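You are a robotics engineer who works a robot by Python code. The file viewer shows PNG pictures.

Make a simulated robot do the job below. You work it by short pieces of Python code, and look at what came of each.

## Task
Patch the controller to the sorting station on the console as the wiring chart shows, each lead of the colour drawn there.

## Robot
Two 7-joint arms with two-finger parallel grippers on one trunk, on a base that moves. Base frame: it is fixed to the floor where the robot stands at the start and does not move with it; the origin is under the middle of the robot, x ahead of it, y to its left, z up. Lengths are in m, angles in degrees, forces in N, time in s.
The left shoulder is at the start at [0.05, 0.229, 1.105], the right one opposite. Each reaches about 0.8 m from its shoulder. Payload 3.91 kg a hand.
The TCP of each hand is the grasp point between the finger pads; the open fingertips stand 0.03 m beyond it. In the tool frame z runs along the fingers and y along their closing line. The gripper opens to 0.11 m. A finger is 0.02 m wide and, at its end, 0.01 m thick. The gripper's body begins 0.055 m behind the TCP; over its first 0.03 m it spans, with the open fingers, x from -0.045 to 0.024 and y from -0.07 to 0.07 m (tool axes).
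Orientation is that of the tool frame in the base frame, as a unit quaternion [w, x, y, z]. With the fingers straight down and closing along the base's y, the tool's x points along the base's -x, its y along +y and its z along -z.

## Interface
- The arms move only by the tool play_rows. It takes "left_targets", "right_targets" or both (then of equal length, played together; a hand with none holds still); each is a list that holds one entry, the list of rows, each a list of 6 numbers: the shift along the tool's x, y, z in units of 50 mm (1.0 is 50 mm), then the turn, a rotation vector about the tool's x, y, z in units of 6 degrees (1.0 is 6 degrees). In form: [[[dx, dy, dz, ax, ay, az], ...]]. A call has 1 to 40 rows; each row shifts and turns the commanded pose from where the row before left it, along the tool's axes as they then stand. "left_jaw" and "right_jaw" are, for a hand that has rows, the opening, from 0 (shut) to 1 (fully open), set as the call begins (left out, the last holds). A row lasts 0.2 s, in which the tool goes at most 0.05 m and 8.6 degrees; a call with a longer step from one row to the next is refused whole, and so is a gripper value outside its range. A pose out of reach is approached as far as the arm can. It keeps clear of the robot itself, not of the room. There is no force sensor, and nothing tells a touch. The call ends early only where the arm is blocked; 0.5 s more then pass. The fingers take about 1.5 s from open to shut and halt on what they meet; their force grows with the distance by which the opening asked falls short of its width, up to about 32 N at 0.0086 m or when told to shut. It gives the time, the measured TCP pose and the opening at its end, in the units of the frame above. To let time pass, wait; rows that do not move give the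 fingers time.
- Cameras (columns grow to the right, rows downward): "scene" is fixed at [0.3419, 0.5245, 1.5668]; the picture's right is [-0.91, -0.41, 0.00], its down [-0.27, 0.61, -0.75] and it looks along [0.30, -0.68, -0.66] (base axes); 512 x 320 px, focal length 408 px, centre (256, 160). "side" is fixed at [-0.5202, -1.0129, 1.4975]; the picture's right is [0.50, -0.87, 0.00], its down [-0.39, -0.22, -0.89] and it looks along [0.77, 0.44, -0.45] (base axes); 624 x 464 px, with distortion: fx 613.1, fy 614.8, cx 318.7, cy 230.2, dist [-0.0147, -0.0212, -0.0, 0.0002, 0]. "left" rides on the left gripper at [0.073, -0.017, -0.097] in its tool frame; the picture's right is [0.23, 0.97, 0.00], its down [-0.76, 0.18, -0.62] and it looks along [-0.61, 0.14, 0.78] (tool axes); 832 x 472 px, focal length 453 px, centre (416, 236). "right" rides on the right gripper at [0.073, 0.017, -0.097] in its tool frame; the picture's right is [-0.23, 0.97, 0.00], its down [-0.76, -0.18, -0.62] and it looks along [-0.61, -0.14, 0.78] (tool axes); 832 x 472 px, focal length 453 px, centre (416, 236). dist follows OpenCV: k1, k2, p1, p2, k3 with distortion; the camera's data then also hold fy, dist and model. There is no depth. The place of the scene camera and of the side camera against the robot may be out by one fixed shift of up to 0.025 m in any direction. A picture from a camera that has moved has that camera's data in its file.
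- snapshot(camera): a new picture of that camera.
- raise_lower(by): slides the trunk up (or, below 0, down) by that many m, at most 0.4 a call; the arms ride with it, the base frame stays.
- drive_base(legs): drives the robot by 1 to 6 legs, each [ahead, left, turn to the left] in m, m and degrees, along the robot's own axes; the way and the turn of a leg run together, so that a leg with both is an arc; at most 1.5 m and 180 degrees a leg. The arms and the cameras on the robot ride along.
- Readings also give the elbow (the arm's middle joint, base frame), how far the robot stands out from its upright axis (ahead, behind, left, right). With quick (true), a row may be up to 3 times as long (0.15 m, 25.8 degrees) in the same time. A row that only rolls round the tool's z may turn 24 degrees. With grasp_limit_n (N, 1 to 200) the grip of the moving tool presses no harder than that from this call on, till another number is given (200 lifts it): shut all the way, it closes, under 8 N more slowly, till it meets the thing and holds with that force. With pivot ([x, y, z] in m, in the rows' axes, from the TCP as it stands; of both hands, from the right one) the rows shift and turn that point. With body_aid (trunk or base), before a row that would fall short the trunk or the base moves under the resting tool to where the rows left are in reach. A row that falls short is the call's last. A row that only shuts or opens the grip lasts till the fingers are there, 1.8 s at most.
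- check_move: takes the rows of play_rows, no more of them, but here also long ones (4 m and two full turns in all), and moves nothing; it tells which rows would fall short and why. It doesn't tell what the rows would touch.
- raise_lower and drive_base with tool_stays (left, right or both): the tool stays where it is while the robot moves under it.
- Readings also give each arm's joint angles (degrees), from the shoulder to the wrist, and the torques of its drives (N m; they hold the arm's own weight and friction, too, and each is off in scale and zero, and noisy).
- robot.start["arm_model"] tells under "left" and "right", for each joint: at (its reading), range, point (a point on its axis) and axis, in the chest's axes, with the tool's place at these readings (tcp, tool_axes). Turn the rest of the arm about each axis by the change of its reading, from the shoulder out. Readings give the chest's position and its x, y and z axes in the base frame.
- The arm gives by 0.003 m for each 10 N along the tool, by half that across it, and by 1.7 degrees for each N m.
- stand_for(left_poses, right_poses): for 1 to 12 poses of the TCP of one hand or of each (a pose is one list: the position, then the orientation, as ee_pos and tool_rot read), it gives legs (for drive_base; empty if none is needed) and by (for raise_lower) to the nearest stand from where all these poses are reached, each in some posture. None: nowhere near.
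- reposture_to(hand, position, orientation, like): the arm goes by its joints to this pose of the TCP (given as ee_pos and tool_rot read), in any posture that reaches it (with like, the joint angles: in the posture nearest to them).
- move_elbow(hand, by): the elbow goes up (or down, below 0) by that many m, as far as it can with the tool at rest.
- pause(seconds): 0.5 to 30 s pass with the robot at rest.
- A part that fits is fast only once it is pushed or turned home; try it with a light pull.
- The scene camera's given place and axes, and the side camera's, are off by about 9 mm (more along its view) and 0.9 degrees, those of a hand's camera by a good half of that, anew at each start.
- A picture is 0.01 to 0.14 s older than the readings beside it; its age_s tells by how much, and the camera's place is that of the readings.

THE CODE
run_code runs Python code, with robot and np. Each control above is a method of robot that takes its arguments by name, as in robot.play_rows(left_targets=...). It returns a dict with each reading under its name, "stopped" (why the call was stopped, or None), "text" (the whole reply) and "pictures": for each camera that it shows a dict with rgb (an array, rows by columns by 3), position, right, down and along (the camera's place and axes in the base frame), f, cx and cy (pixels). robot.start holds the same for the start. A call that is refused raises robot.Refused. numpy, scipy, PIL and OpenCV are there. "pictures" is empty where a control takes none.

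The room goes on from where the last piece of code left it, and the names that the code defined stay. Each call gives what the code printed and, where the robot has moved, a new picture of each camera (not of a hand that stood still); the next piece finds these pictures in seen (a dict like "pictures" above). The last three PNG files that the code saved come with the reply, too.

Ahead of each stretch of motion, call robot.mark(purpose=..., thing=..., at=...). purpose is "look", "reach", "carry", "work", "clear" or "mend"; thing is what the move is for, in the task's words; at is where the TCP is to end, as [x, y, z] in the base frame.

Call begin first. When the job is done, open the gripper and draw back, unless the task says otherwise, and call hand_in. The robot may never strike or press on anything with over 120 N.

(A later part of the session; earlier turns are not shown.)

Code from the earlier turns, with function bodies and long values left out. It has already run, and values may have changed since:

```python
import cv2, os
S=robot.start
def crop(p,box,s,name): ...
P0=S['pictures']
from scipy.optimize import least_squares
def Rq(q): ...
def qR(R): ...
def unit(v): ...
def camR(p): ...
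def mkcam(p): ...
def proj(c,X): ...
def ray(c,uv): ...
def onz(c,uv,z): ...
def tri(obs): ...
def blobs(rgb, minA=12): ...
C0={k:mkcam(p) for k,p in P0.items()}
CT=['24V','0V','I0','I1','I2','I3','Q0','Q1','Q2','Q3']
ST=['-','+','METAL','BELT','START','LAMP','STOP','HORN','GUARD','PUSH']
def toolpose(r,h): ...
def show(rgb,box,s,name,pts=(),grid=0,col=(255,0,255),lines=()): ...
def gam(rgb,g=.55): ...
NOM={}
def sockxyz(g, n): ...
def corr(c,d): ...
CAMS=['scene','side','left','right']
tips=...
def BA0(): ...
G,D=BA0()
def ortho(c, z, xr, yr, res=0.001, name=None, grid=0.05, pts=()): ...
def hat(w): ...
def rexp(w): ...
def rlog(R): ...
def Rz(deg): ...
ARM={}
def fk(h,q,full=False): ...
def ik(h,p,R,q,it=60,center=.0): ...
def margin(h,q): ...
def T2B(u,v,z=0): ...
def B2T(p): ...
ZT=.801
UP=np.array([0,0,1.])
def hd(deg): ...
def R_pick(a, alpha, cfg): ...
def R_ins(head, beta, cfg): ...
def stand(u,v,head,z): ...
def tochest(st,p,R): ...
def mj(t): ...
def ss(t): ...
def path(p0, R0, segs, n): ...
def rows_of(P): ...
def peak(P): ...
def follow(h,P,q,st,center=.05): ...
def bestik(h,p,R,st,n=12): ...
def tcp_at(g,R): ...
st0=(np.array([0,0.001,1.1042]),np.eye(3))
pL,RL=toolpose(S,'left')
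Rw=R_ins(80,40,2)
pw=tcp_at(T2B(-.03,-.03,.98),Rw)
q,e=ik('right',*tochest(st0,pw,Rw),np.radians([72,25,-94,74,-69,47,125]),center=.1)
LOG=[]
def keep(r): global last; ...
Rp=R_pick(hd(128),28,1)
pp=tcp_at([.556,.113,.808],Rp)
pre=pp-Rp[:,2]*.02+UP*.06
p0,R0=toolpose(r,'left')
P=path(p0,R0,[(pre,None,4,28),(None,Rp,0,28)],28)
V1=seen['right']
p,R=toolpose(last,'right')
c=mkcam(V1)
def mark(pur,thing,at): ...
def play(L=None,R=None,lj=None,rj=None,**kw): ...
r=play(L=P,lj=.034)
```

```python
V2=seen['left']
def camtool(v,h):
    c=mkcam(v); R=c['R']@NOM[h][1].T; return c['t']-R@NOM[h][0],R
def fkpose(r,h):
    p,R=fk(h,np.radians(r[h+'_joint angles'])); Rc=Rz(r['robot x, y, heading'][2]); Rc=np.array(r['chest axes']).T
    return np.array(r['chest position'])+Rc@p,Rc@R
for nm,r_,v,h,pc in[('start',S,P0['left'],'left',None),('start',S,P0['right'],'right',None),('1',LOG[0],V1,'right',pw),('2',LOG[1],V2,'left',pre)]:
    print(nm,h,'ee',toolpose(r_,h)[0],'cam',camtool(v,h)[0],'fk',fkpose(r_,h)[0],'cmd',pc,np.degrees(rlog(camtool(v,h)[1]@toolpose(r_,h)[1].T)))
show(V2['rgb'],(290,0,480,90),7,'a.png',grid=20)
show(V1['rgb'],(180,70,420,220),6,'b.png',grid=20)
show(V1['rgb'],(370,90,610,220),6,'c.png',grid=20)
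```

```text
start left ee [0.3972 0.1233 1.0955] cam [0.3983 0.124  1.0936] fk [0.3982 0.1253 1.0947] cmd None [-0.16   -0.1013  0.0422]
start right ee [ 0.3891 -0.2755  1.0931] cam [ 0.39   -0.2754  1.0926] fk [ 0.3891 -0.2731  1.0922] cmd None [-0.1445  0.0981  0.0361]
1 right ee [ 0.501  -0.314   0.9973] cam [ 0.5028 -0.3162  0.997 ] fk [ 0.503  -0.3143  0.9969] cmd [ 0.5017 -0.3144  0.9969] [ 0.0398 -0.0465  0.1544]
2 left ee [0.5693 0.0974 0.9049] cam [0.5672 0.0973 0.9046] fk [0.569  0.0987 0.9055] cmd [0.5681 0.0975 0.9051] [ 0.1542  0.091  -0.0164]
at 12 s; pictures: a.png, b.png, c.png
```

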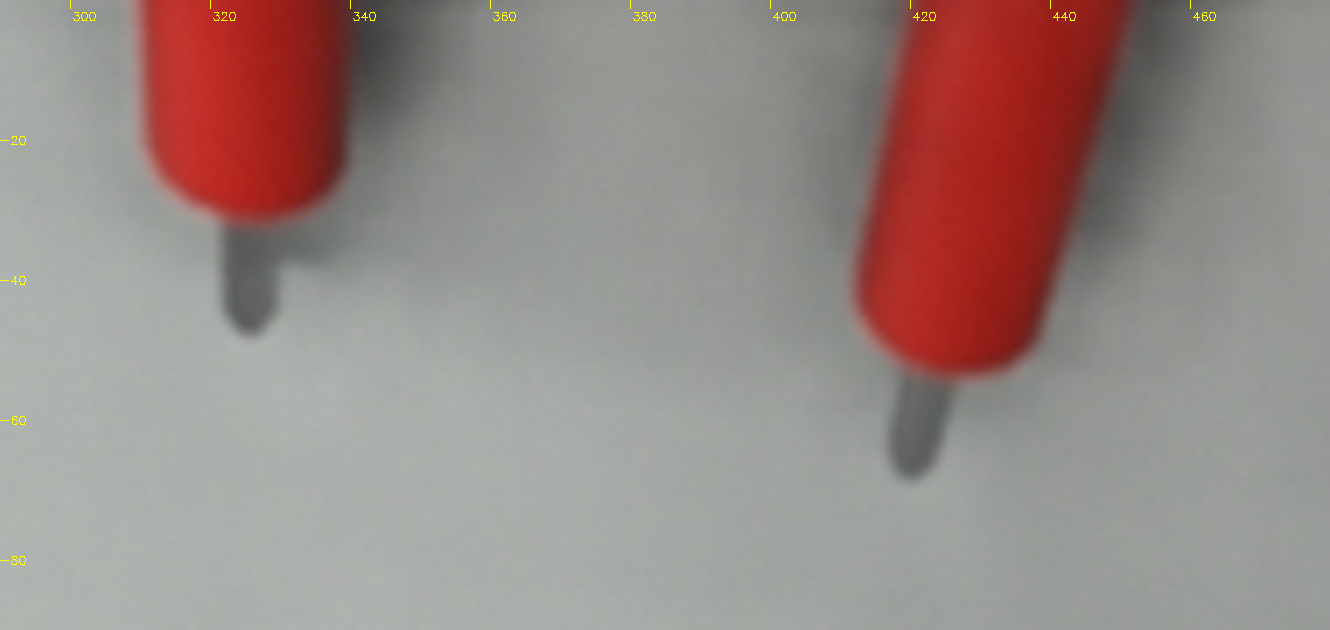

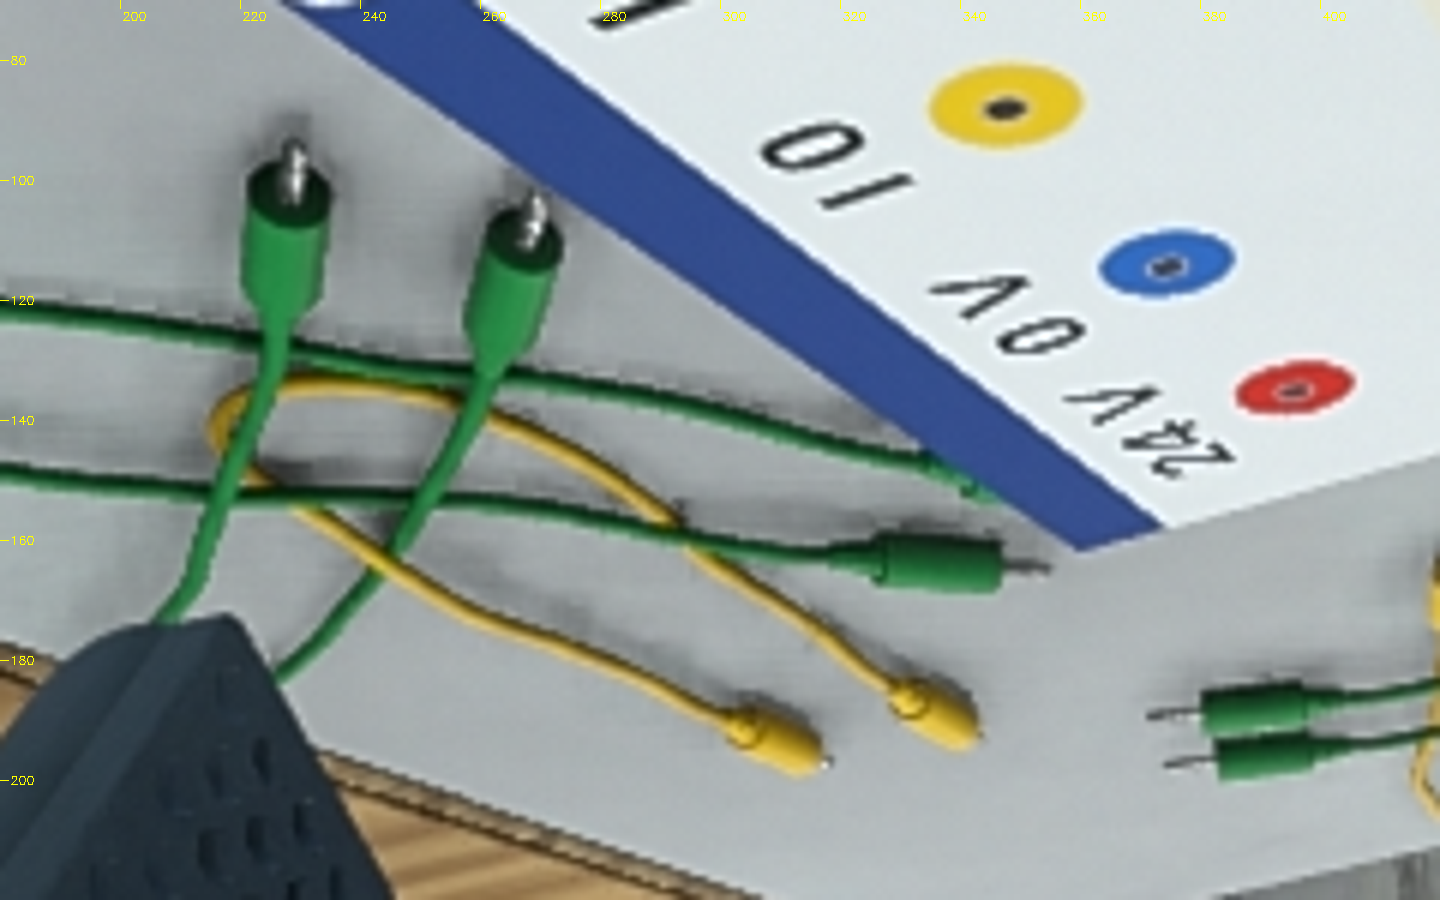

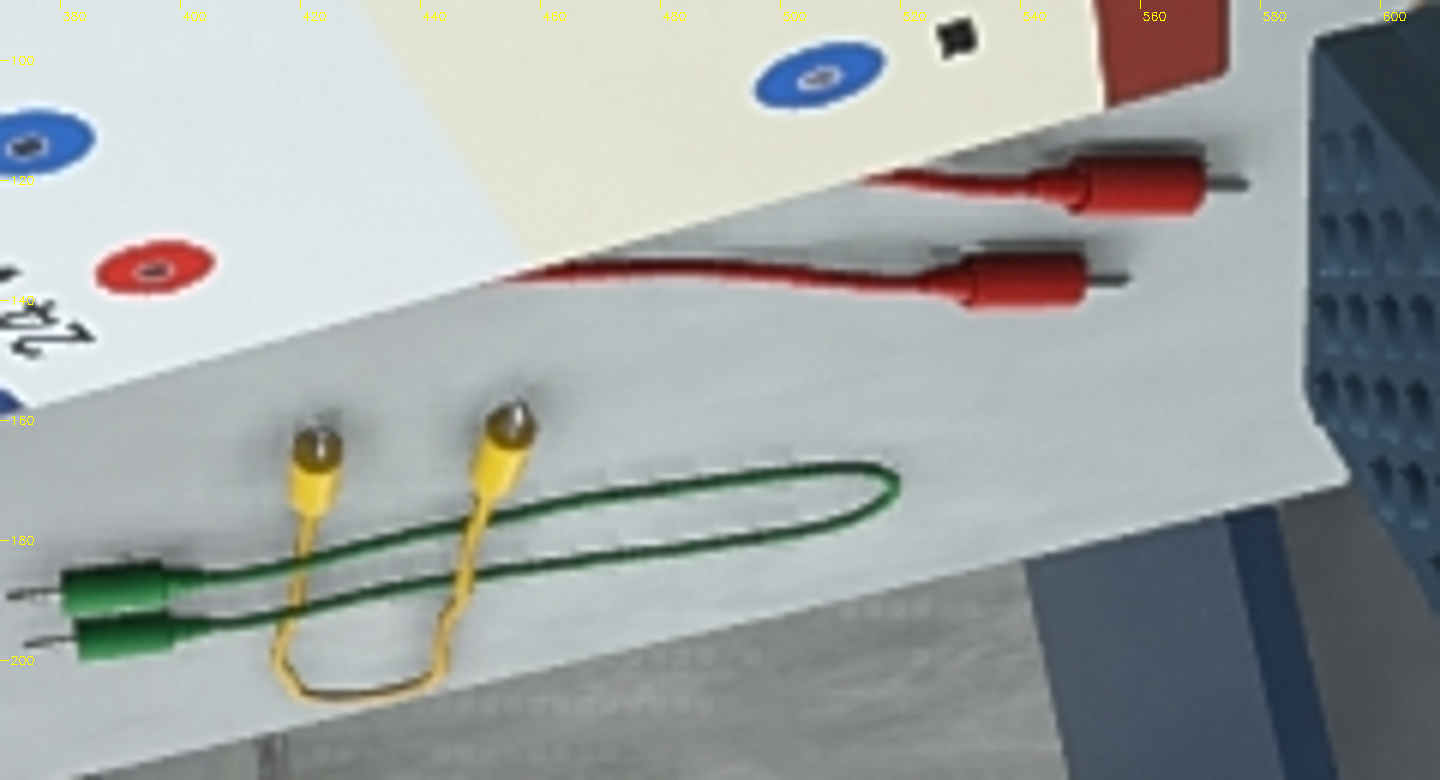

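```python
from scipy.ndimage import map_coordinates
def samp(rgb,uv):
    uv=np.asarray(uv); sh=uv.shape[:-1]; u=uv[...,0].ravel()-.5; v=uv[...,1].ravel()-.5
    return np.stack([map_coordinates(rgb[...,k].astype(np.float32),[v,u],order=1,mode='nearest') for k in range(3)],-1).reshape(*sh,3)
def colscore(c,col):
    c=np.asarray(c,float); r,g,b=c[...,0],c[...,1],c[...,2]; m=np.maximum(c.max(-1),25)
    return {'red':(r-np.maximum(g,b)),'green':(g-np.maximum(r,b*.9)),'blue':(b-np.maximum(r,g*.9)),'yellow':(np.minimum(r,g*1.2)-b)}[col]/m
CTH={'red':.33,'green':.2,'blue':.25,'yellow':.38}
def edge(rgb,pts,nrm,col,search=4,half=2.5,outbright=None):
    # sub-pixel edge along the outward normals; inside has the colour, outside has not
    H,W=rgb.shape[:2]; ts=np.arange(-search-half-1,search+half+1.01,.25)
    uv=pts[:,None]+ts[None,:,None]*nrm[:,None]; c=samp(rgb,uv); sc=colscore(c,col); k=int(round(half/.25)); out=[];ok=[]
    for i in range(len(pts)):
        d=sc[i,:-2*k]-sc[i,2*k:]; g=np.linalg.norm(c[i,k+3:len(ts)-k+3]-c[i,k-3:len(ts)-k-3],axis=1)
        good=(sc[i,:-2*k]>CTH[col])&(sc[i,2*k:]<CTH[col]*.75)
        if outbright: good&=c[i,2*k:].max(1)>outbright
        if not good.any(): out.append(pts[i]); ok.append(False); continue
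        j=np.argmax(np.where(good,g*d*np.exp(-(ts[k:-k]/(2.*search))**2),-1)); a=c[i,j]; b=c[i,j+2*k]
        fr=((c[i,j:j+2*k+1]-b)@(a-b))/((a-b)@(a-b)); fr=np.clip(fr,-.1,1.1)
        t=ts[j]+.25*(fr.sum()-.5*(fr[0]+fr[-1])); e=pts[i]+t*nrm[i]
        out.append(e); ok.append(3<e[0]<W-3 and 3<e[1]<H-3 and np.linalg.norm(a-b)>25)
    return np.array(out),np.array(ok)
SCOL={n:'green' for n in CT+ST}
SCOL.update({'24V':'red','+':'red','0V':'blue','-':'blue'}); SCOL.update({n:'yellow' for n in['I0','I1','I2','I3','START','STOP','METAL','GUARD']})
RS=.009
def find_sock(c,n,search=6,minfrac=.55,X=None):
    X=sockxyz(G,n) if X is None else X.copy(); th=np.linspace(0,2*np.pi,48,endpoint=False); ring=np.stack([np.cos(th),np.sin(th),0*th],1)
    if ((X-c['t'])@c['R'])[2]<.03: return None
    uv=proj(c,X); H,W=c['rgb'].shape[:2]
    if not(0<uv[0]<W and 0<uv[1]<H): return None
    rad=RS
    for it in range(3):
        P=proj(c,X+rad*ring); T=np.roll(P,-1,0)-np.roll(P,1,0); N=np.stack([T[:,1],-T[:,0]],1); N/=np.linalg.norm(N,axis=1)[:,None]
        if (N*(P-P.mean(0))).sum()<0: N=-N
        mn=np.linalg.norm(P-P.mean(0),axis=1).min()
        e,ok=edge(c['rgb'],P,N,SCOL[n],search=search if it==0 else 2,half=min(2.5,max(1.,round(mn*.45*4)/4)),outbright=110)
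        if ok.sum()<10: return None
        def f(x): return ((proj(c,X+[x[0],x[1],0]+x[2]*ring[ok])-e[ok])*N[ok]).sum(1)
        o=least_squares(lambda x:np.r_[f(x),(x[2]-RS)/.001*.3],[0,0,rad],loss='cauchy',f_scale=.4,x_scale=.001); X=X+[o.x[0],o.x[1],0]; rad=o.x[2]
    inl=(np.abs(f([0,0,rad]))<.7).sum()/48
    if inl<minfrac or abs(rad-RS)>.0012: return None
    return proj(c,X),rad,inl
# plug: front face centre X, pin direction a
SH=dict(rb=.0065,Lb=.029,Lp=.015,rp=.0019)
TH=np.linspace(0,2*np.pi,90,endpoint=False)
def circ(X,a,r):
    e1=unit(np.cross(a,[.13,.21,.97] if abs(a[2])<.7 else [.97,.21,.13])); e2=np.cross(a,e1)
    return X+r*(np.cos(TH)[:,None]*e1+np.sin(TH)[:,None]*e2)
def bodypts(X,a,sh=None):
    sh=sh or SH; return circ(X,a,sh['rb']),circ(X-sh['Lb']*a,a,sh['rb'])
def hullsamples(P,step=2.):
    Hh=cv2.convexHull(P.astype(np.float32))[:,0].astype(float); cen=Hh.mean(0); Hh=np.vstack([Hh,Hh[:1]])
    s=np.r_[0,np.cumsum(np.linalg.norm(np.diff(Hh,axis=0),axis=1))]; t=np.arange(0,s[-1],max(step,s[-1]/110))
    pts=np.stack([np.interp(t,s,Hh[:,0]),np.interp(t,s,Hh[:,1])],1); j=np.clip(np.searchsorted(s,t,side='right')-1,0,len(Hh)-2); T=Hh[j+1]-Hh[j]
    N=np.stack([T[:,1],-T[:,0]],1); N/=np.linalg.norm(N,axis=1)[:,None]; N*=np.sign((N*(pts-cen)).sum(1))[:,None]
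    return pts,N
def plug_edges(c,X,a,col,search=4,outbright=None):
    f,b=bodypts(X,a); P=proj(c,np.vstack([f,b])); pts,N=hullsamples(P,1.5)
    w=SH['rb']*c['f']/np.linalg.norm(X-c['t'])
    e,ok=edge(c['rgb'],pts,N,col,search=search,half=2.5 if w>6 else 1.5,outbright=outbright)
    return e[ok]
def hulldist(P,e):
    Hh=P[cv2.convexHull(P.astype(np.float32),returnPoints=False)[:,0]]; T=np.roll(Hh,-1,0)-Hh; L=np.linalg.norm(T,axis=1); k=L>1e-6
    N=np.stack([T[k,1],-T[k,0]],1)/L[k,None]; Hh=Hh[k]; N*=np.sign((N*(Hh-Hh.mean(0))).sum(1))[:,None]
    return (e@N.T-(N*Hh).sum(1)).max(1)
def plug_res(c,X,a,e,sh=None):
    if len(e)==0: return np.zeros(0)
    return hulldist(proj(c,np.vstack(bodypts(X,a,sh))),e)
def plug_lines(c,X,a):
    f,b=bodypts(X,a); P=proj(c,np.vstack([f,b])); Hh=cv2.convexHull(P.astype(np.float32))[:,0]
    Q=proj(c,np.vstack([circ(X,a,SH['rp']),circ(X+a*(SH['Lp']-.0015),a,SH['rp']),[X+a*SH['Lp']]])); H2=cv2.convexHull(Q.astype(np.float32))[:,0]
    return [np.vstack([Hh,Hh[:1]]),np.vstack([H2,H2[:1]])]
VIEWS=[]
def addview(v,k,r=None,cmd=None,socks=True,search=6):
    c=mkcam(v)
    if k in NOM and r is not None:
        p1,R1=camtool(v,k); p2,R2=toolpose(r,k); p=(p1+p2)/2; R=rexp(rlog(R2@R1.T)/2)@R1
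        c['t']=p+R@NOM[k][0]; c['R']=R@NOM[k][1]
    w=dict(k=k,c=c,socks={},d=np.zeros(6)); VIEWS.append(w)
    if socks: findall(w,search)
    return w
def cam(w): return corr(corr(w['c'],w['d']),D[w['k']])
def findall(w,search=6):
    c=cam(w); w['socks']={}
    for n in CT+ST:
        s=find_sock(c,n,search)
        if s: w['socks'][n]=s
    print(w['k'],{n:(round(s[1]*1e3,1),round(s[2],2),(s[0]-proj(c,sockxyz(G,n))).round(1).tolist()) for n,s in w['socks'].items()})
W_sc=addview(P0['scene'],'scene',search=2); W_si=addview(P0['side'],'side',search=2)
W_l0=addview(P0['left'],'left',S); W_r0=addview(P0['right'],'right',S); W_r1=addview(V1,'right',LOG[0]); W_l2=addview(V2,'left',LOG[1],socks=False)
W_sc2=addview(seen['scene'],'scene',search=2)
```

```text
scene {'24V': (np.float64(8.8), np.float64(1.0), [0.1, -0.0]), '0V': (np.float64(9.0), np.float64(1.0), [0.0, -0.0]), 'I0': (np.float64(8.7), np.float64(0.98), [-0.0, 0.1]), 'I1': (np.float64(8.6), np.float64(0.96), [-0.0, 0.0]), 'I2': (np.float64(9.0), np.float64(1.0), [0.0, 0.1]), 'I3': (np.float64(8.7), np.float64(1.0), [-0.1, 0.0]), 'Q0': (np.float64(8.7), np.float64(1.0), [0.0, 0.1]), 'Q1': (np.float64(8.0), np.float64(0.69), [-0.3, 0.1]), '-': (np.float64(8.8), np.float64(1.0), [0.1, 0.0]), '+': (np.float64(8.8), np.float64(1.0), [0.1, -0.0]), 'METAL': (np.float64(8.6), np.float64(0.71), [-0.1, 0.3])}
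side {'24V': (np.float64(8.7), np.float64(1.0), [0.1, 0.1]), '0V': (np.float64(8.5), np.float64(1.0), [0.0, 0.1]), 'I0': (np.float64(9.0), np.float64(1.0), [0.0, -0.0]), 'I1': (np.float64(8.8), np.float64(1.0), [0.0, 0.1]), 'I2': (np.float64(8.6), np.float64(1.0), [0.1, 0.1]), 'I3': (np.float64(8.6), np.float64(1.0), [0.1, 0.1]), 'Q0': (np.float64(8.8), np.float64(1.0), [0.1, 0.1]), 'Q1': (np.float64(8.9), np.float64(1.0), [0.1, 0.1]), 'Q2': (np.float64(8.6), np.float64(1.0), [0.1, 0.1]), 'Q3': (np.float64(8.9), np.float64(1.0), [0.1, 0.1]), '-': (np.float64(8.5), np.float64(1.0), [0.1, 0.2]), '+': (np.float64(9.0), np.float64(1.0), [0.1, 0.2]), 'METAL': (np.float64(9.0), np.float64(1.0), [0.1, 0.2]), 'BELT': (np.float64(8.7), np.float64(1.0), [0.1, 0.1]), 'START': (np.float64(8.9), np.float64(1.0), [0.1, 0.3]), 'LAMP': (np.float64(8.7), np.float64(1.0), [0.1, 0.1]), 'STOP': (np.float64(8.8), np.float64(1.0), [0.1, 0.2]), 'HORN': (np.float64(8.9), np.float64(1.0), [0.2, 0.1]), 'GUARD': (np.float64(9.0), np.float64(1.0), [0.1, 0.3]), 'PUSH': (np.float64(8.6), np.float64(1.0), [0.1, 0.1])}
left {'I0': (np.float64(8.5), np.float64(0.69), [-0.2, -0.5]), '+': (np.float64(8.7), np.float64(1.0), [-0.7, -0.7]), 'METAL': (np.float64(8.6), np.float64(1.0), [-0.4, -0.7])}
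right {'0V': (np.float64(8.9), np.float64(1.0), [0.3, 0.3]), 'I0': (np.float64(8.8), np.float64(1.0), [0.3, 0.3]), 'I1': (np.float64(8.9), np.float64(1.0), [0.3, 0.2]), 'I2': (np.float64(8.8), np.float64(1.0), [0.1, 0.2]), 'I3': (np.float64(8.8), np.float64(1.0), [0.2, 0.1]), 'Q0': (np.float64(9.0), np.float64(1.0), [0.1, 0.0]), 'Q1': (np.float64(8.9), np.float64(1.0), [-0.1, -0.0]), 'Q2': (np.float64(8.9), np.float64(1.0), [-0.0, -0.1]), 'METAL': (np.float64(8.9), np.float64(0.58), [0.3, 0.2]), 'BELT': (np.float64(9.1), np.float64(1.0), [0.3, 0.1]), 'START': (np.float64(8.9), np.float64(1.0), [0.2, 0.1]), 'LAMP': (np.float64(9.0), np.float64(1.0), [0.3, 0.0]), 'STOP': (np.float64(9.0), np.float64(1.0), [0.2, -0.0]), 'HORN': (np.float64(9.0), np.float64(1.0), [0.1, -0.1]), 'GUARD': (np.float64(8.9), np.float64(1.0), [0.1, -0.2]), 'PUSH': (np.float64(9.0), np.float64(1.0), [0.1, -0.2])}
right {'24V': (np.float64(8.8), np.float64(1.0), [0.7, -0.1]), '0V': (np.float64(9.0), np.float64(1.0), [0.8, -0.2]), 'I0': (np.float64(8.9), np.float64(1.0), [0.9, -0.3]), 'I1': (np.float64(9.0), np.float64(1.0), [1.0, -0.7]), 'I2': (np.float64(9.0), np.float64(0.56), [1.0, -1.3]), '-': (np.float64(9.0), np.float64(1.0), [1.0, -0.2]), '+': (np.float64(8.9), np.float64(1.0), [1.1, -0.3]), 'METAL': (np.float64(9.0), np.float64(1.0), [1.3, -0.6])}
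scene {'I1': (np.float64(8.6), np.float64(0.94), [0.0, -0.0]), 'I2': (np.float64(9.1), np.float64(1.0), [0.0, 0.1]), 'I3': (np.float64(8.5), np.float64(1.0), [-0.1, 0.0]), 'Q0': (np.float64(8.7), np.float64(1.0), [0.0, 0.1]), 'Q1': (np.float64(8.7), np.float64(1.0), [-0.0, -0.0]), 'Q2': (np.float64(8.7), np.float64(1.0), [-0.0, 0.0]), 'Q3': (np.float64(8.5), np.float64(1.0), [-0.1, 0.0]), 'BELT': (np.float64(9.0), np.float64(1.0), [0.1, 0.1]), 'START': (np.float64(8.9), np.float64(1.0), [0.0, -0.1]), 'LAMP': (np.float64(8.7), np.float64(1.0), [0.0, 0.0]), 'STOP': (np.float64(8.9), np.float64(1.0), [0.0, -0.1]), 'HORN': (np.float64(8.5), np.float64(1.0), [0.0, -0.1]), 'GUARD': (np.float64(8.9), np.float64(1.0), [0.0, 0.0]), 'PUSH': (np.float64(8.6), np.float64(1.0), [-0.1, -0.0])}
at 12 s; pictures: none, as the robot has not moved
```

```python
init={'R1':('red',.588,.140,130),'R2':('red',.556,.113,128),'YL1a':('yellow',.708,.128,-127),'YL1b':('yellow',.745,.101,-127),
'GL1a':('green',.824,.121,-37),'GL1b':('green',.847,.156,-39),'YL2a':('yellow',.869,.058,75),'YL2b':('yellow',.904,.037,79),
'GL2a':('green',.761,-.023,106),'GL2b':('green',.80,-.012,112),'GL3a':('green',.76,-.148,-155),'GL3b':('green',.769,-.181,-155),
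'Ba':('blue',.303,-.727,-97),'Bb':('blue',.3455,-.732,-95),'YR1a':('yellow',.464,-.733,-53),'YR1b':('yellow',.498,-.706,-52),
'YR2a':('yellow',.645,-.86,0),'YR2b':('yellow',.655,-.901,2),'GRa':('green',.372,-.809,168),'GRb':('green',.375,-.837,162)}
PL={n:dict(col=v[0],x=np.array([*(np.array(v[1:3])+hd(v[3])[:2]*.013),np.radians(v[3])])) for n,v in init.items()}
def plpose(x,zt=None,sh=None):
    return np.array([x[0],x[1],(ZT if zt is None else zt)+(sh or SH)['rb']]),np.array([np.cos(x[2]),np.sin(x[2]),0])
def fit_lying(n,views,search=(5,3,2),verbose=True):
    pl=PL[n]; x=pl['x'].copy(); cs=[cam(w) if 'k' in w else w for w in views]
    for s in search:
        E=[plug_edges(c,*plpose(x),pl['col'],search=s) for c in cs]
        if sum(map(len,E))<8: print(n,'not seen'); return None
        f=lambda y:np.concatenate([plug_res(c,*plpose(y),e) for c,e in zip(cs,E)]+[(y-x)/[.02,.02,.3]])
        o=least_squares(f,x,loss='cauchy',f_scale=.5 if s<3 else 1.,x_scale=[.001,.001,.03]); x=o.x
    if verbose: print(n,x[:2],np.degrees(x[2]).round(1),'moved',(1e3*(x-pl['x'])[:2]).round(1),[(len(e),round(float(np.median(np.abs(plug_res(c,*plpose(x),e)))),2) if len(e) else 0) for c,e in zip(cs,E)])
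    pl['x']=x; return E
vis={n:[W_sc,W_si,W_r1] for n in PL if n[1]=='L' or n[0]=='R'}
for n in('R1','R2'): vis[n]+=[W_l0,W_l2]
for n in('YL1a','YL1b'): vis[n]+=[W_l0]
vis['GL2a']=[W_sc,W_l0]; vis['GL3a']=[W_sc,W_r1,W_r0]; vis['GL3b']=[W_sc,W_r1,W_r0]
for n in('Ba','Bb','GRa','GRb'): vis[n]=[W_sc,W_si]
for n in('YR1a','YR2a','YR2b'): vis[n]=[W_si]
vis['YR1b']=[W_si,W_r0]
EE={n:fit_lying(n,vis[n]) for n in PL}
def showplugs(w,box,s,name,names=None):
    c=cam(w); L=[]
    for n in names or PL:
        X,a=plpose(PL[n]['x'])
        if ((X-c['t'])@c['R'])[2]>.03: L+=plug_lines(c,X,a)
    return show(c['rgb'],box,s,name,lines=L)
showplugs(W_l2,(290,0,480,90),6,'a.png');showplugs(W_r1,(200,80,600,220),4,'b.png');showplugs(W_l0,(300,140,430,320),6,'c.png');
```

```text
R1 [0.5815 0.1471] 130.3 moved [ 1.8 -2.9] [(26, 0.72), (17, 1.11), (42, 1.45), (52, 1.22), (37, 0.23)]
R2 [0.5491 0.1205] 129.5 moved [ 1.1 -2.8] [(26, 0.78), (19, 0.91), (46, 1.73), (55, 1.45), (62, 0.27)]
YL1a [0.7011 0.1185] -127.7 moved [0.9 0.9] [(25, 0.43), (14, 0.3), (25, 0.75), (45, 0.58)]
YL1b [0.736  0.0913] -123.8 moved [-1.1  0.6] [(25, 0.29), (14, 0.22), (25, 0.89), (44, 0.71)]
GL1a [0.8319 0.1152] -36.2 moved [-2.5  2. ] [(23, 0.3), (17, 0.47), (24, 0.23)]
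GL1b [0.8551 0.1492] -36.6 moved [-2.   1.4] [(24, 0.43), (13, 0.75), (22, 1.18)]
YL2a [0.8699 0.0684] 69.7 moved [-2.4 -2.2] [(23, 0.14), (16, 0.25), (30, 0.78)]
YL2b [0.904  0.0478] 71.0 moved [-2.5 -2. ] [(23, 0.15), (16, 0.2), (31, 0.62)]
GL2a [ 0.756  -0.0144] 109.9 moved [-1.4 -3.9] [(21, 0.36), (36, 0.27)]
GL2b [ 0.7943 -0.0001] 117.0 moved [-0.8 -0.2] [(22, 0.32), (19, 0.68), (45, 1.0)]
GL3a [ 0.7469 -0.1542] -152.7 moved [-1.3 -0.7] [(19, 0.25), (41, 0.84), (39, 0.63)]
GL3b [ 0.7569 -0.1876] -148.7 moved [-0.3 -1.1] [(21, 0.35), (44, 1.12), (26, 0.78)]
Ba [ 0.2978 -0.7409] -98.8 moved [-3.6 -1. ] [(15, 0.72), (31, 0.26)]
Bb [ 0.3396 -0.743 ] -100.5 moved [-4.8  2. ] [(15, 0.38), (30, 0.29)]
YR1a [ 0.4656 -0.7425] -49.1 moved [-6.2  0.9] [(28, 0.26)]
YR1b [ 0.5015 -0.7142] -57.3 moved [-4.5  2. ] [(27, 1.15), (51, 0.95)]
YR2a [ 0.6463 -0.8602] 0.1 moved [-11.7  -0.2] [(21, 0.15)]
YR2b [ 0.6575 -0.9019] 1.7 moved [-10.5  -1.3] [(21, 0.15)]
GRa [ 0.3581 -0.8076] 169.6 moved [-1.2 -1.3] [(16, 0.84), (27, 0.31)]
GRb [ 0.3627 -0.8329] 158.5 moved [0.1 0.1] [(16, 1.17), (28, 0.33)]
at 12 s; pictures: a.png, b.png, c.png
```

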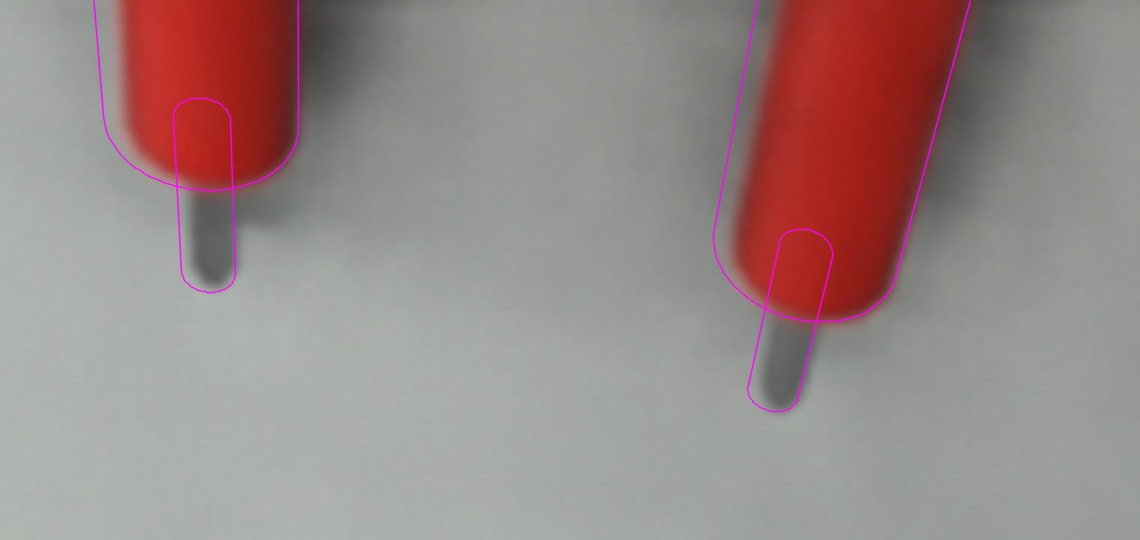

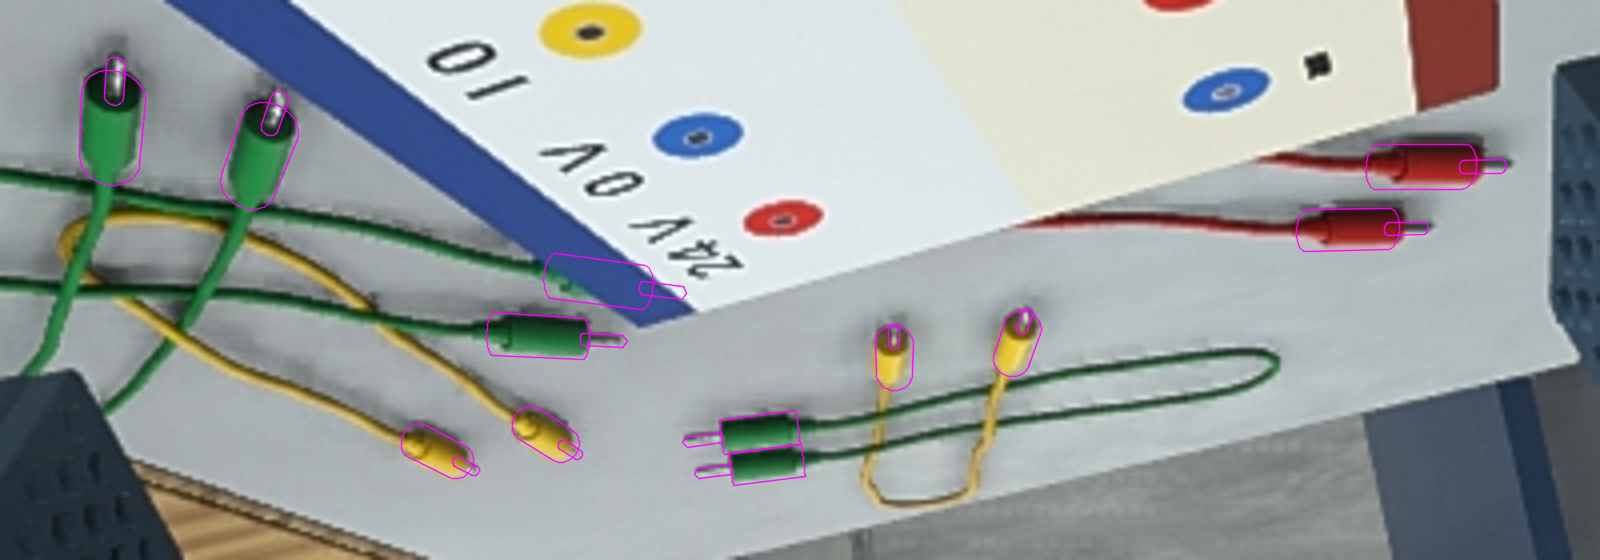

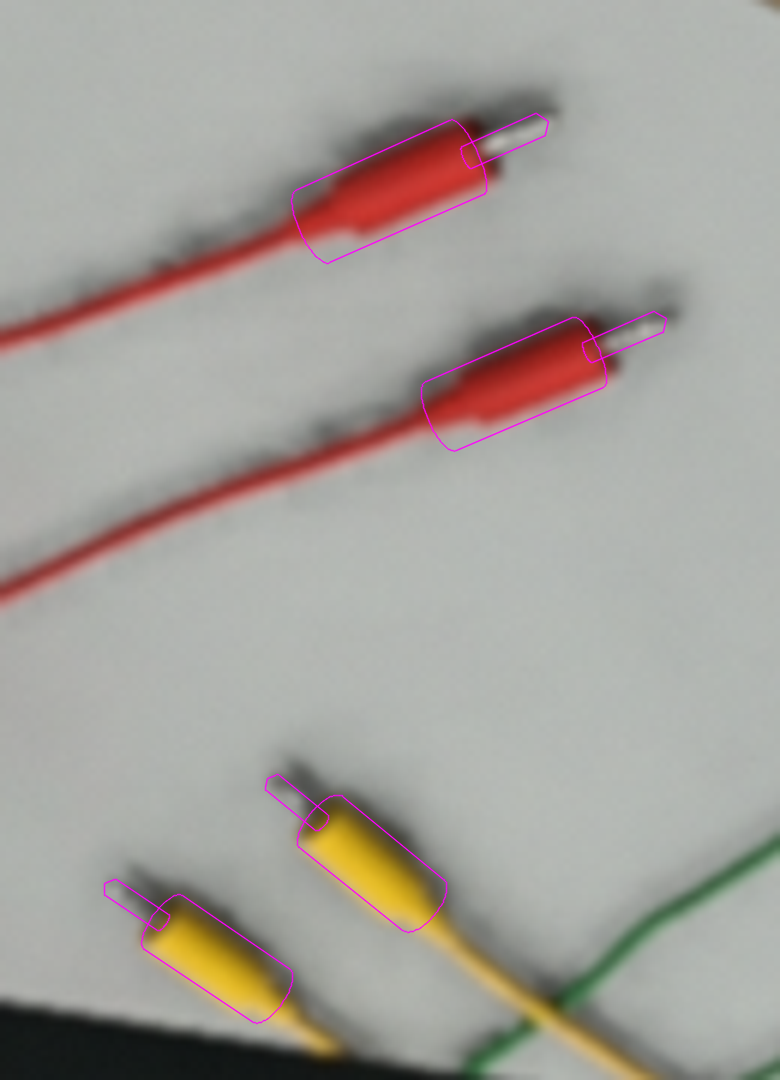

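```python
SH.update(rb=.0057,Lb=.024)
FG=np.array([.0098,.0572,.03])
def BA(plugs,vis,EE,verbose=True):
    global G,ZT,FG
    hv=[w for w in VIEWS if w['k'] in NOM]; names=list(plugs)
    x0=np.r_[G,np.concatenate([D[k] for k in CAMS]),FG,ZT,SH['rb'],SH['Lb'],np.concatenate([w['d'] for w in hv]),np.concatenate([PL[n]['x'] for n in names]) if names else []]
    i0=37; i1=i0+6*len(hv)
    def f(x):
        g=x[:7]; Dk={k:x[7+6*i:13+6*i] for i,k in enumerate(CAMS)}; fg=x[31:34]; zt=x[34]; sh=dict(SH,rb=x[35],Lb=x[36]); r=[]; rb=[]
        cs={}
        for w in VIEWS:
            d=np.zeros(6)
            for j,v in enumerate(hv):
                if v is w: d=x[i0+6*j:i0+6*j+6]; r.append(d/([.0008]*3+[.0015]*3))
            c=cs[id(w)]=corr(corr(w['c'],d),Dk[w['k']])
            for n,s in w['socks'].items(): rb.append((proj(c,sockxyz(g,n))-s[0])/(.12 if s[2]>.9 else .4))
        for j,n in enumerate(names):
            X,a=plpose(x[i1+3*j:i1+3*j+3],zt,sh)
            for w,e in zip(vis[n],EE[n]): rb.append(plug_res(cs[id(w)],X,a,e,sh)/.6)
        for h in tips:
            c=dict(C0[h]); c['t'],c['R']=NOM[h]; c=corr(c,Dk[h])
            for (a,b),uv in tips[h].items(): r.append((proj(c,fg*[a,b,1])-uv)/1.)
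        r.append((fg-[.01,.055,.03])/[.001,.0015,.001])
        for k in CAMS: r.append(Dk[k]/([.012]*3+[.01]*3 if k in('scene','side') else [.0035]*3+[.0055]*3))
        r.append([g[6]/.0003,(x[35]-.0057)/.001,(x[36]-.024)/.002,(zt-.801)/.005])
        rb=np.concatenate(rb); rb=np.sign(rb)*np.sqrt(np.log1p(rb*rb))
        return np.concatenate(r+[rb])
    o=least_squares(f,x0,x_scale=.001,max_nfev=25); x=o.x; sd=np.sqrt(np.diag(np.linalg.pinv(o.jac.T@o.jac)))
    G=x[:7]; FG=x[31:34]; ZT=x[34]; SH.update(rb=x[35],Lb=x[36])
    for i,k in enumerate(CAMS): D[k]=x[7+6*i:13+6*i]
    for j,w in enumerate(hv): w['d']=x[i0+6*j:i0+6*j+6]
    for j,n in enumerate(names): PL[n]['x']=x[i1+3*j:i1+3*j+3]
    if verbose:
        print('cost',round(o.cost,1),len(o.fun),'G',G,sd[:7],'FG',FG,'ZT,rb,Lb',x[34:37],sd[34:37])
        for i,k in enumerate(CAMS): print(k,D[k],sd[7+6*i:13+6*i])
        for w in hv: print('  ',w['k'],(w['d']*1e3).round(1))
import time; t=time.time()
for it in range(2):
    EE={n:fit_lying(n,vis[n],search=(3,2),verbose=False) for n in PL}
    BA(PL,vis,EE)
print(time.time()-t)
EE={n:fit_lying(n,vis[n],search=(2,)) for n in PL}
showplugs(W_l2,(290,0,480,90),6,'a.png');showplugs(W_r1,(200,80,600,220),4,'b.png');
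```

```text
cost 247.2 1526 G [ 0.5437 -0.2806  0.8504 -0.2749  0.046   0.0999 -0.    ] [0.0006 0.0007 0.0009 0.0015 0.0001 0.0002 0.0001] FG [0.0097 0.0565 0.0299] ZT,rb,Lb [0.8007 0.0057 0.0263] [0.0009 0.     0.0002]
scene [ 0.005   0.0068 -0.0064  0.0004  0.0083 -0.0093] [0.0015 0.0017 0.0021 0.0014 0.0016 0.0012]
side [-0.0044  0.0149 -0.0106 -0.001   0.0066 -0.0033] [0.0024 0.0015 0.0035 0.0009 0.0016 0.0011]
left [ 0.0039  0.0035  0.0022  0.007  -0.0116 -0.0027] [0.0004 0.0006 0.0009 0.002  0.0024 0.0016]
right [ 0.0032  0.0019  0.0058  0.002   0.0102 -0.0068] [0.0003 0.0006 0.0009 0.0012 0.0016 0.0012]
   left [-0.2  0.4 -0.4  0.5 -1.1 -0.1]
   right [ 0.1 -0.1  0.1  0.3  0.3 -0.3]
   right [-0.1 -0.   0.3 -0.   0.2  0.5]
   left [ 0.3 -0.2  0.2  0.   0.2  0.2]
cost 269.0 1585 G [ 0.5437 -0.2806  0.8502 -0.2746  0.0461  0.0999 -0.    ] [0.0006 0.0007 0.0009 0.0015 0.0001 0.0002 0.0001] FG [0.0097 0.0565 0.0299] ZT,rb,Lb [0.8004 0.0057 0.0257] [0.0009 0.     0.0002]
scene [ 0.0049  0.0075 -0.0063  0.001   0.0085 -0.0094] [0.0015 0.0017 0.0021 0.0014 0.0016 0.0012]
side [-0.0036  0.0153 -0.0107 -0.0009  0.006  -0.0034] [0.0023 0.0015 0.0035 0.0009 0.0016 0.0011]
left [ 0.0038  0.0036  0.0023  0.0076 -0.0111 -0.0024] [0.0004 0.0006 0.0009 0.002  0.0024 0.0016]
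right [ 0.0032  0.0019  0.0058  0.0022  0.0104 -0.0068] [0.0003 0.0006 0.0009 0.0012 0.0016 0.0012]
   left [-0.3  0.5 -0.3  0.5 -1.1  0.1]
   right [ 0.1 -0.1 -0.   0.4  0.2 -0.4]
   right [-0.1 -0.1  0.3 -0.   0.3  0.7]
   left [ 0.2 -0.1  0.3 -0.   0.1  0.1]
180.78536820411682
R1 [0.5796 0.148 ] 129.2 moved [-0.  0.] [(23, 0.17), (16, 0.22), (37, 0.22), (46, 0.25), (41, 0.06)]
R2 [0.547  0.1216] 129.1 moved [ 0. -0.] [(23, 0.15), (15, 0.13), (40, 0.22), (48, 0.25), (70, 0.07)]
YL1a [0.7006 0.1167] -129.5 moved [0.1 0. ] [(21, 0.38), (12, 0.34), (24, 0.26), (39, 0.38)]
YL1b [0.7355 0.0894] -126.1 moved [0.1 0.2] [(21, 0.18), (13, 0.35), (22, 0.21), (38, 0.38)]
GL1a [0.8297 0.1127] -36.0 moved [-0.  -0.2] [(20, 0.12), (12, 0.2), (18, 0.22)]
GL1b [0.8529 0.1467] -36.3 moved [ 0.1 -0.1] [(21, 0.18), (14, 0.26), (18, 0.18)]
YL2a [0.869  0.0662] 71.8 moved [0.2 0.2] [(21, 0.35), (15, 0.58), (27, 0.19)]
YL2b [0.9021 0.0456] 75.5 moved [-0.2 -0.2] [(20, 0.28), (15, 0.17), (29, 0.23)]
GL2a [ 0.7548 -0.015 ] 108.7 moved [-0.1  0.3] [(18, 0.13), (29, 0.18)]
GL2b [ 0.7936 -0.0006] 113.4 moved [-0. -0.] [(18, 0.25), (15, 0.17), (38, 0.11)]
GL3a [ 0.7448 -0.1549] -151.7 moved [-0.1 -0. ] [(18, 0.26), (34, 0.13), (37, 0.2)]
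GL3b [ 0.7551 -0.188 ] -150.1 moved [-0.1 -0. ] [(18, 0.2), (38, 0.2), (26, 0.25)]
Ba [ 0.3006 -0.7365] -95.4 moved [ 0.  -0.1] [(12, 0.1), (28, 0.23)]
Bb [ 0.3423 -0.7405] -95.0 moved [ 0.1 -0.2] [(13, 0.19), (26, 0.18)]
YR1a [ 0.4662 -0.7393] -51.7 moved [-0.9 -0.4] [(24, 0.77)]
YR1b [ 0.5019 -0.7128] -52.3 moved [-0. -0.] [(23, 0.17), (45, 0.12)]
YR2a [ 0.6464 -0.8556] -0.1 moved [-0.1  0. ] [(19, 0.21)]
YR2b [ 0.657  -0.8973] 1.2 moved [-0.3 -0.2] [(19, 0.14)]
GRa [ 0.3591 -0.8019] 167.0 moved [0. 0.] [(14, 0.52), (24, 0.17)]
GRb [ 0.364  -0.8281] 157.8 moved [ 0.1 -0.1] [(15, 0.49), (25, 0.2)]
at 12 s; pictures: a.png, b.png
```

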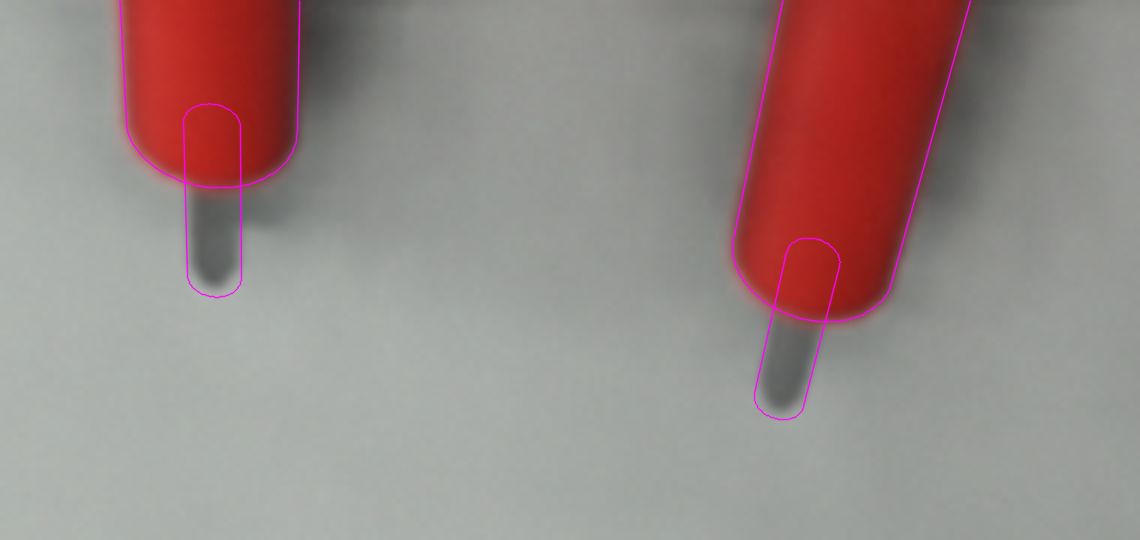

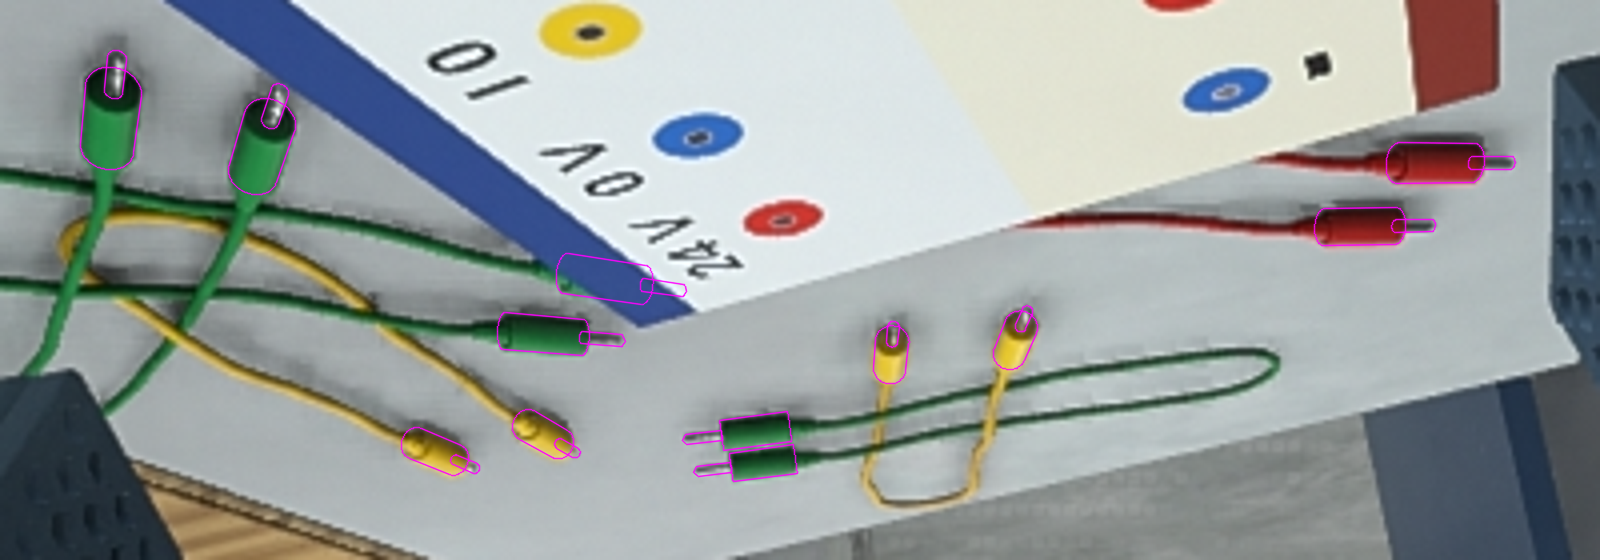

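```python
SH.update(Lp=.014,rp=.0017)
YAW=np.degrees(G[3]); TO=np.array([G[0],G[1],0]); TR=Rz(YAW); ZC=G[2]
def toolof(w):
    c=corr(w['c'],w['d']); R=c['R']@NOM[w['k']][1].T; return c['t']-R@NOM[w['k']][0],R
def pick_pose(n,alpha,cfg,sadv=-.0035,clear=.0008):
    X,a=plpose(PL[n]['x']); R=R_pick(a,alpha,cfg); Cl=X+a*(sadv-.02*np.cos(np.radians(alpha))); Cl[2]=ZT+clear
    return Cl-R@np.array([.01 if cfg==1 else -.01,0,.03]),R
EST={'left':toolof(W_l2),'right':toolof(W_r1)}
def blend(h,r,gain):
    p,R=EST[h]; pm,Rm=toolpose(r,h); EST[h]=(p+gain*(pm-p),rexp(gain*rlog(Rm@R.T))@R)
def go(L=None,R=None,lj=None,rj=None,**kw):
    r=play(L,R,lj,rj,**kw)
    for h,P in(('left',L),('right',R)):
        if P is not None:
            EST[h]=P[-1]; d=max(np.linalg.norm(p-P[0][0])+.2*np.linalg.norm(rlog(Rr@P[0][1].T)) for p,Rr in P)
            if r['stopped'] or np.linalg.norm(toolpose(r,h)[0]-P[-1][0])>.006: print('!! far off',h); blend(h,r,1.)
            elif d>.05: blend(h,r,.3)
    return r
def look(h,socks=False,store=False,search=6):
    r=robot.snapshot(camera=h); v=r['pictures'][h]; c=mkcam(v)
    if h in NOM:
        p,R=EST[h]; w=dict(k=h,c=dict(c,t=p+R@NOM[h][0],R=R@NOM[h][1]),socks={},d=np.zeros(6),cam_tool=camtool(v,h))
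    else: w=dict(k=h,c=c,socks={},d=np.zeros(6))
    if socks: findall(w,search)
    if store: VIEWS.append(w)
    return w
pg,Rg=pick_pose('R2',28,1); print(pg,EST['left'][0])
P=path(*EST['left'],[(pg+UP*.015,Rg,0,6),(pg,None,3,9)],9); print(peak(P))
mark('reach','red lead, first plug',pg)
r=go(L=P)
w=look('left'); print(w['cam_tool'][0]-pg)
showplugs(w,(280,0,560,240),4,'a.png',['R1','R2']);
```

```text
[0.5636 0.1011 0.8324] [0.568  0.0973 0.9045]
(np.float64(0.0165), np.float64(0.4))
left t 14.1 off mm [-0.5 -0.4 -0.3] deg [-0.26 -0.36  0.15] w 0.0337 q [81.7, -13.3, -112.5, 12.0, -83.4, 102.7, -25.9] chest z 1.108
[-0.0004 -0.0009 -0.    ]
at 14 s; pictures: scene, left, side, a.png
```

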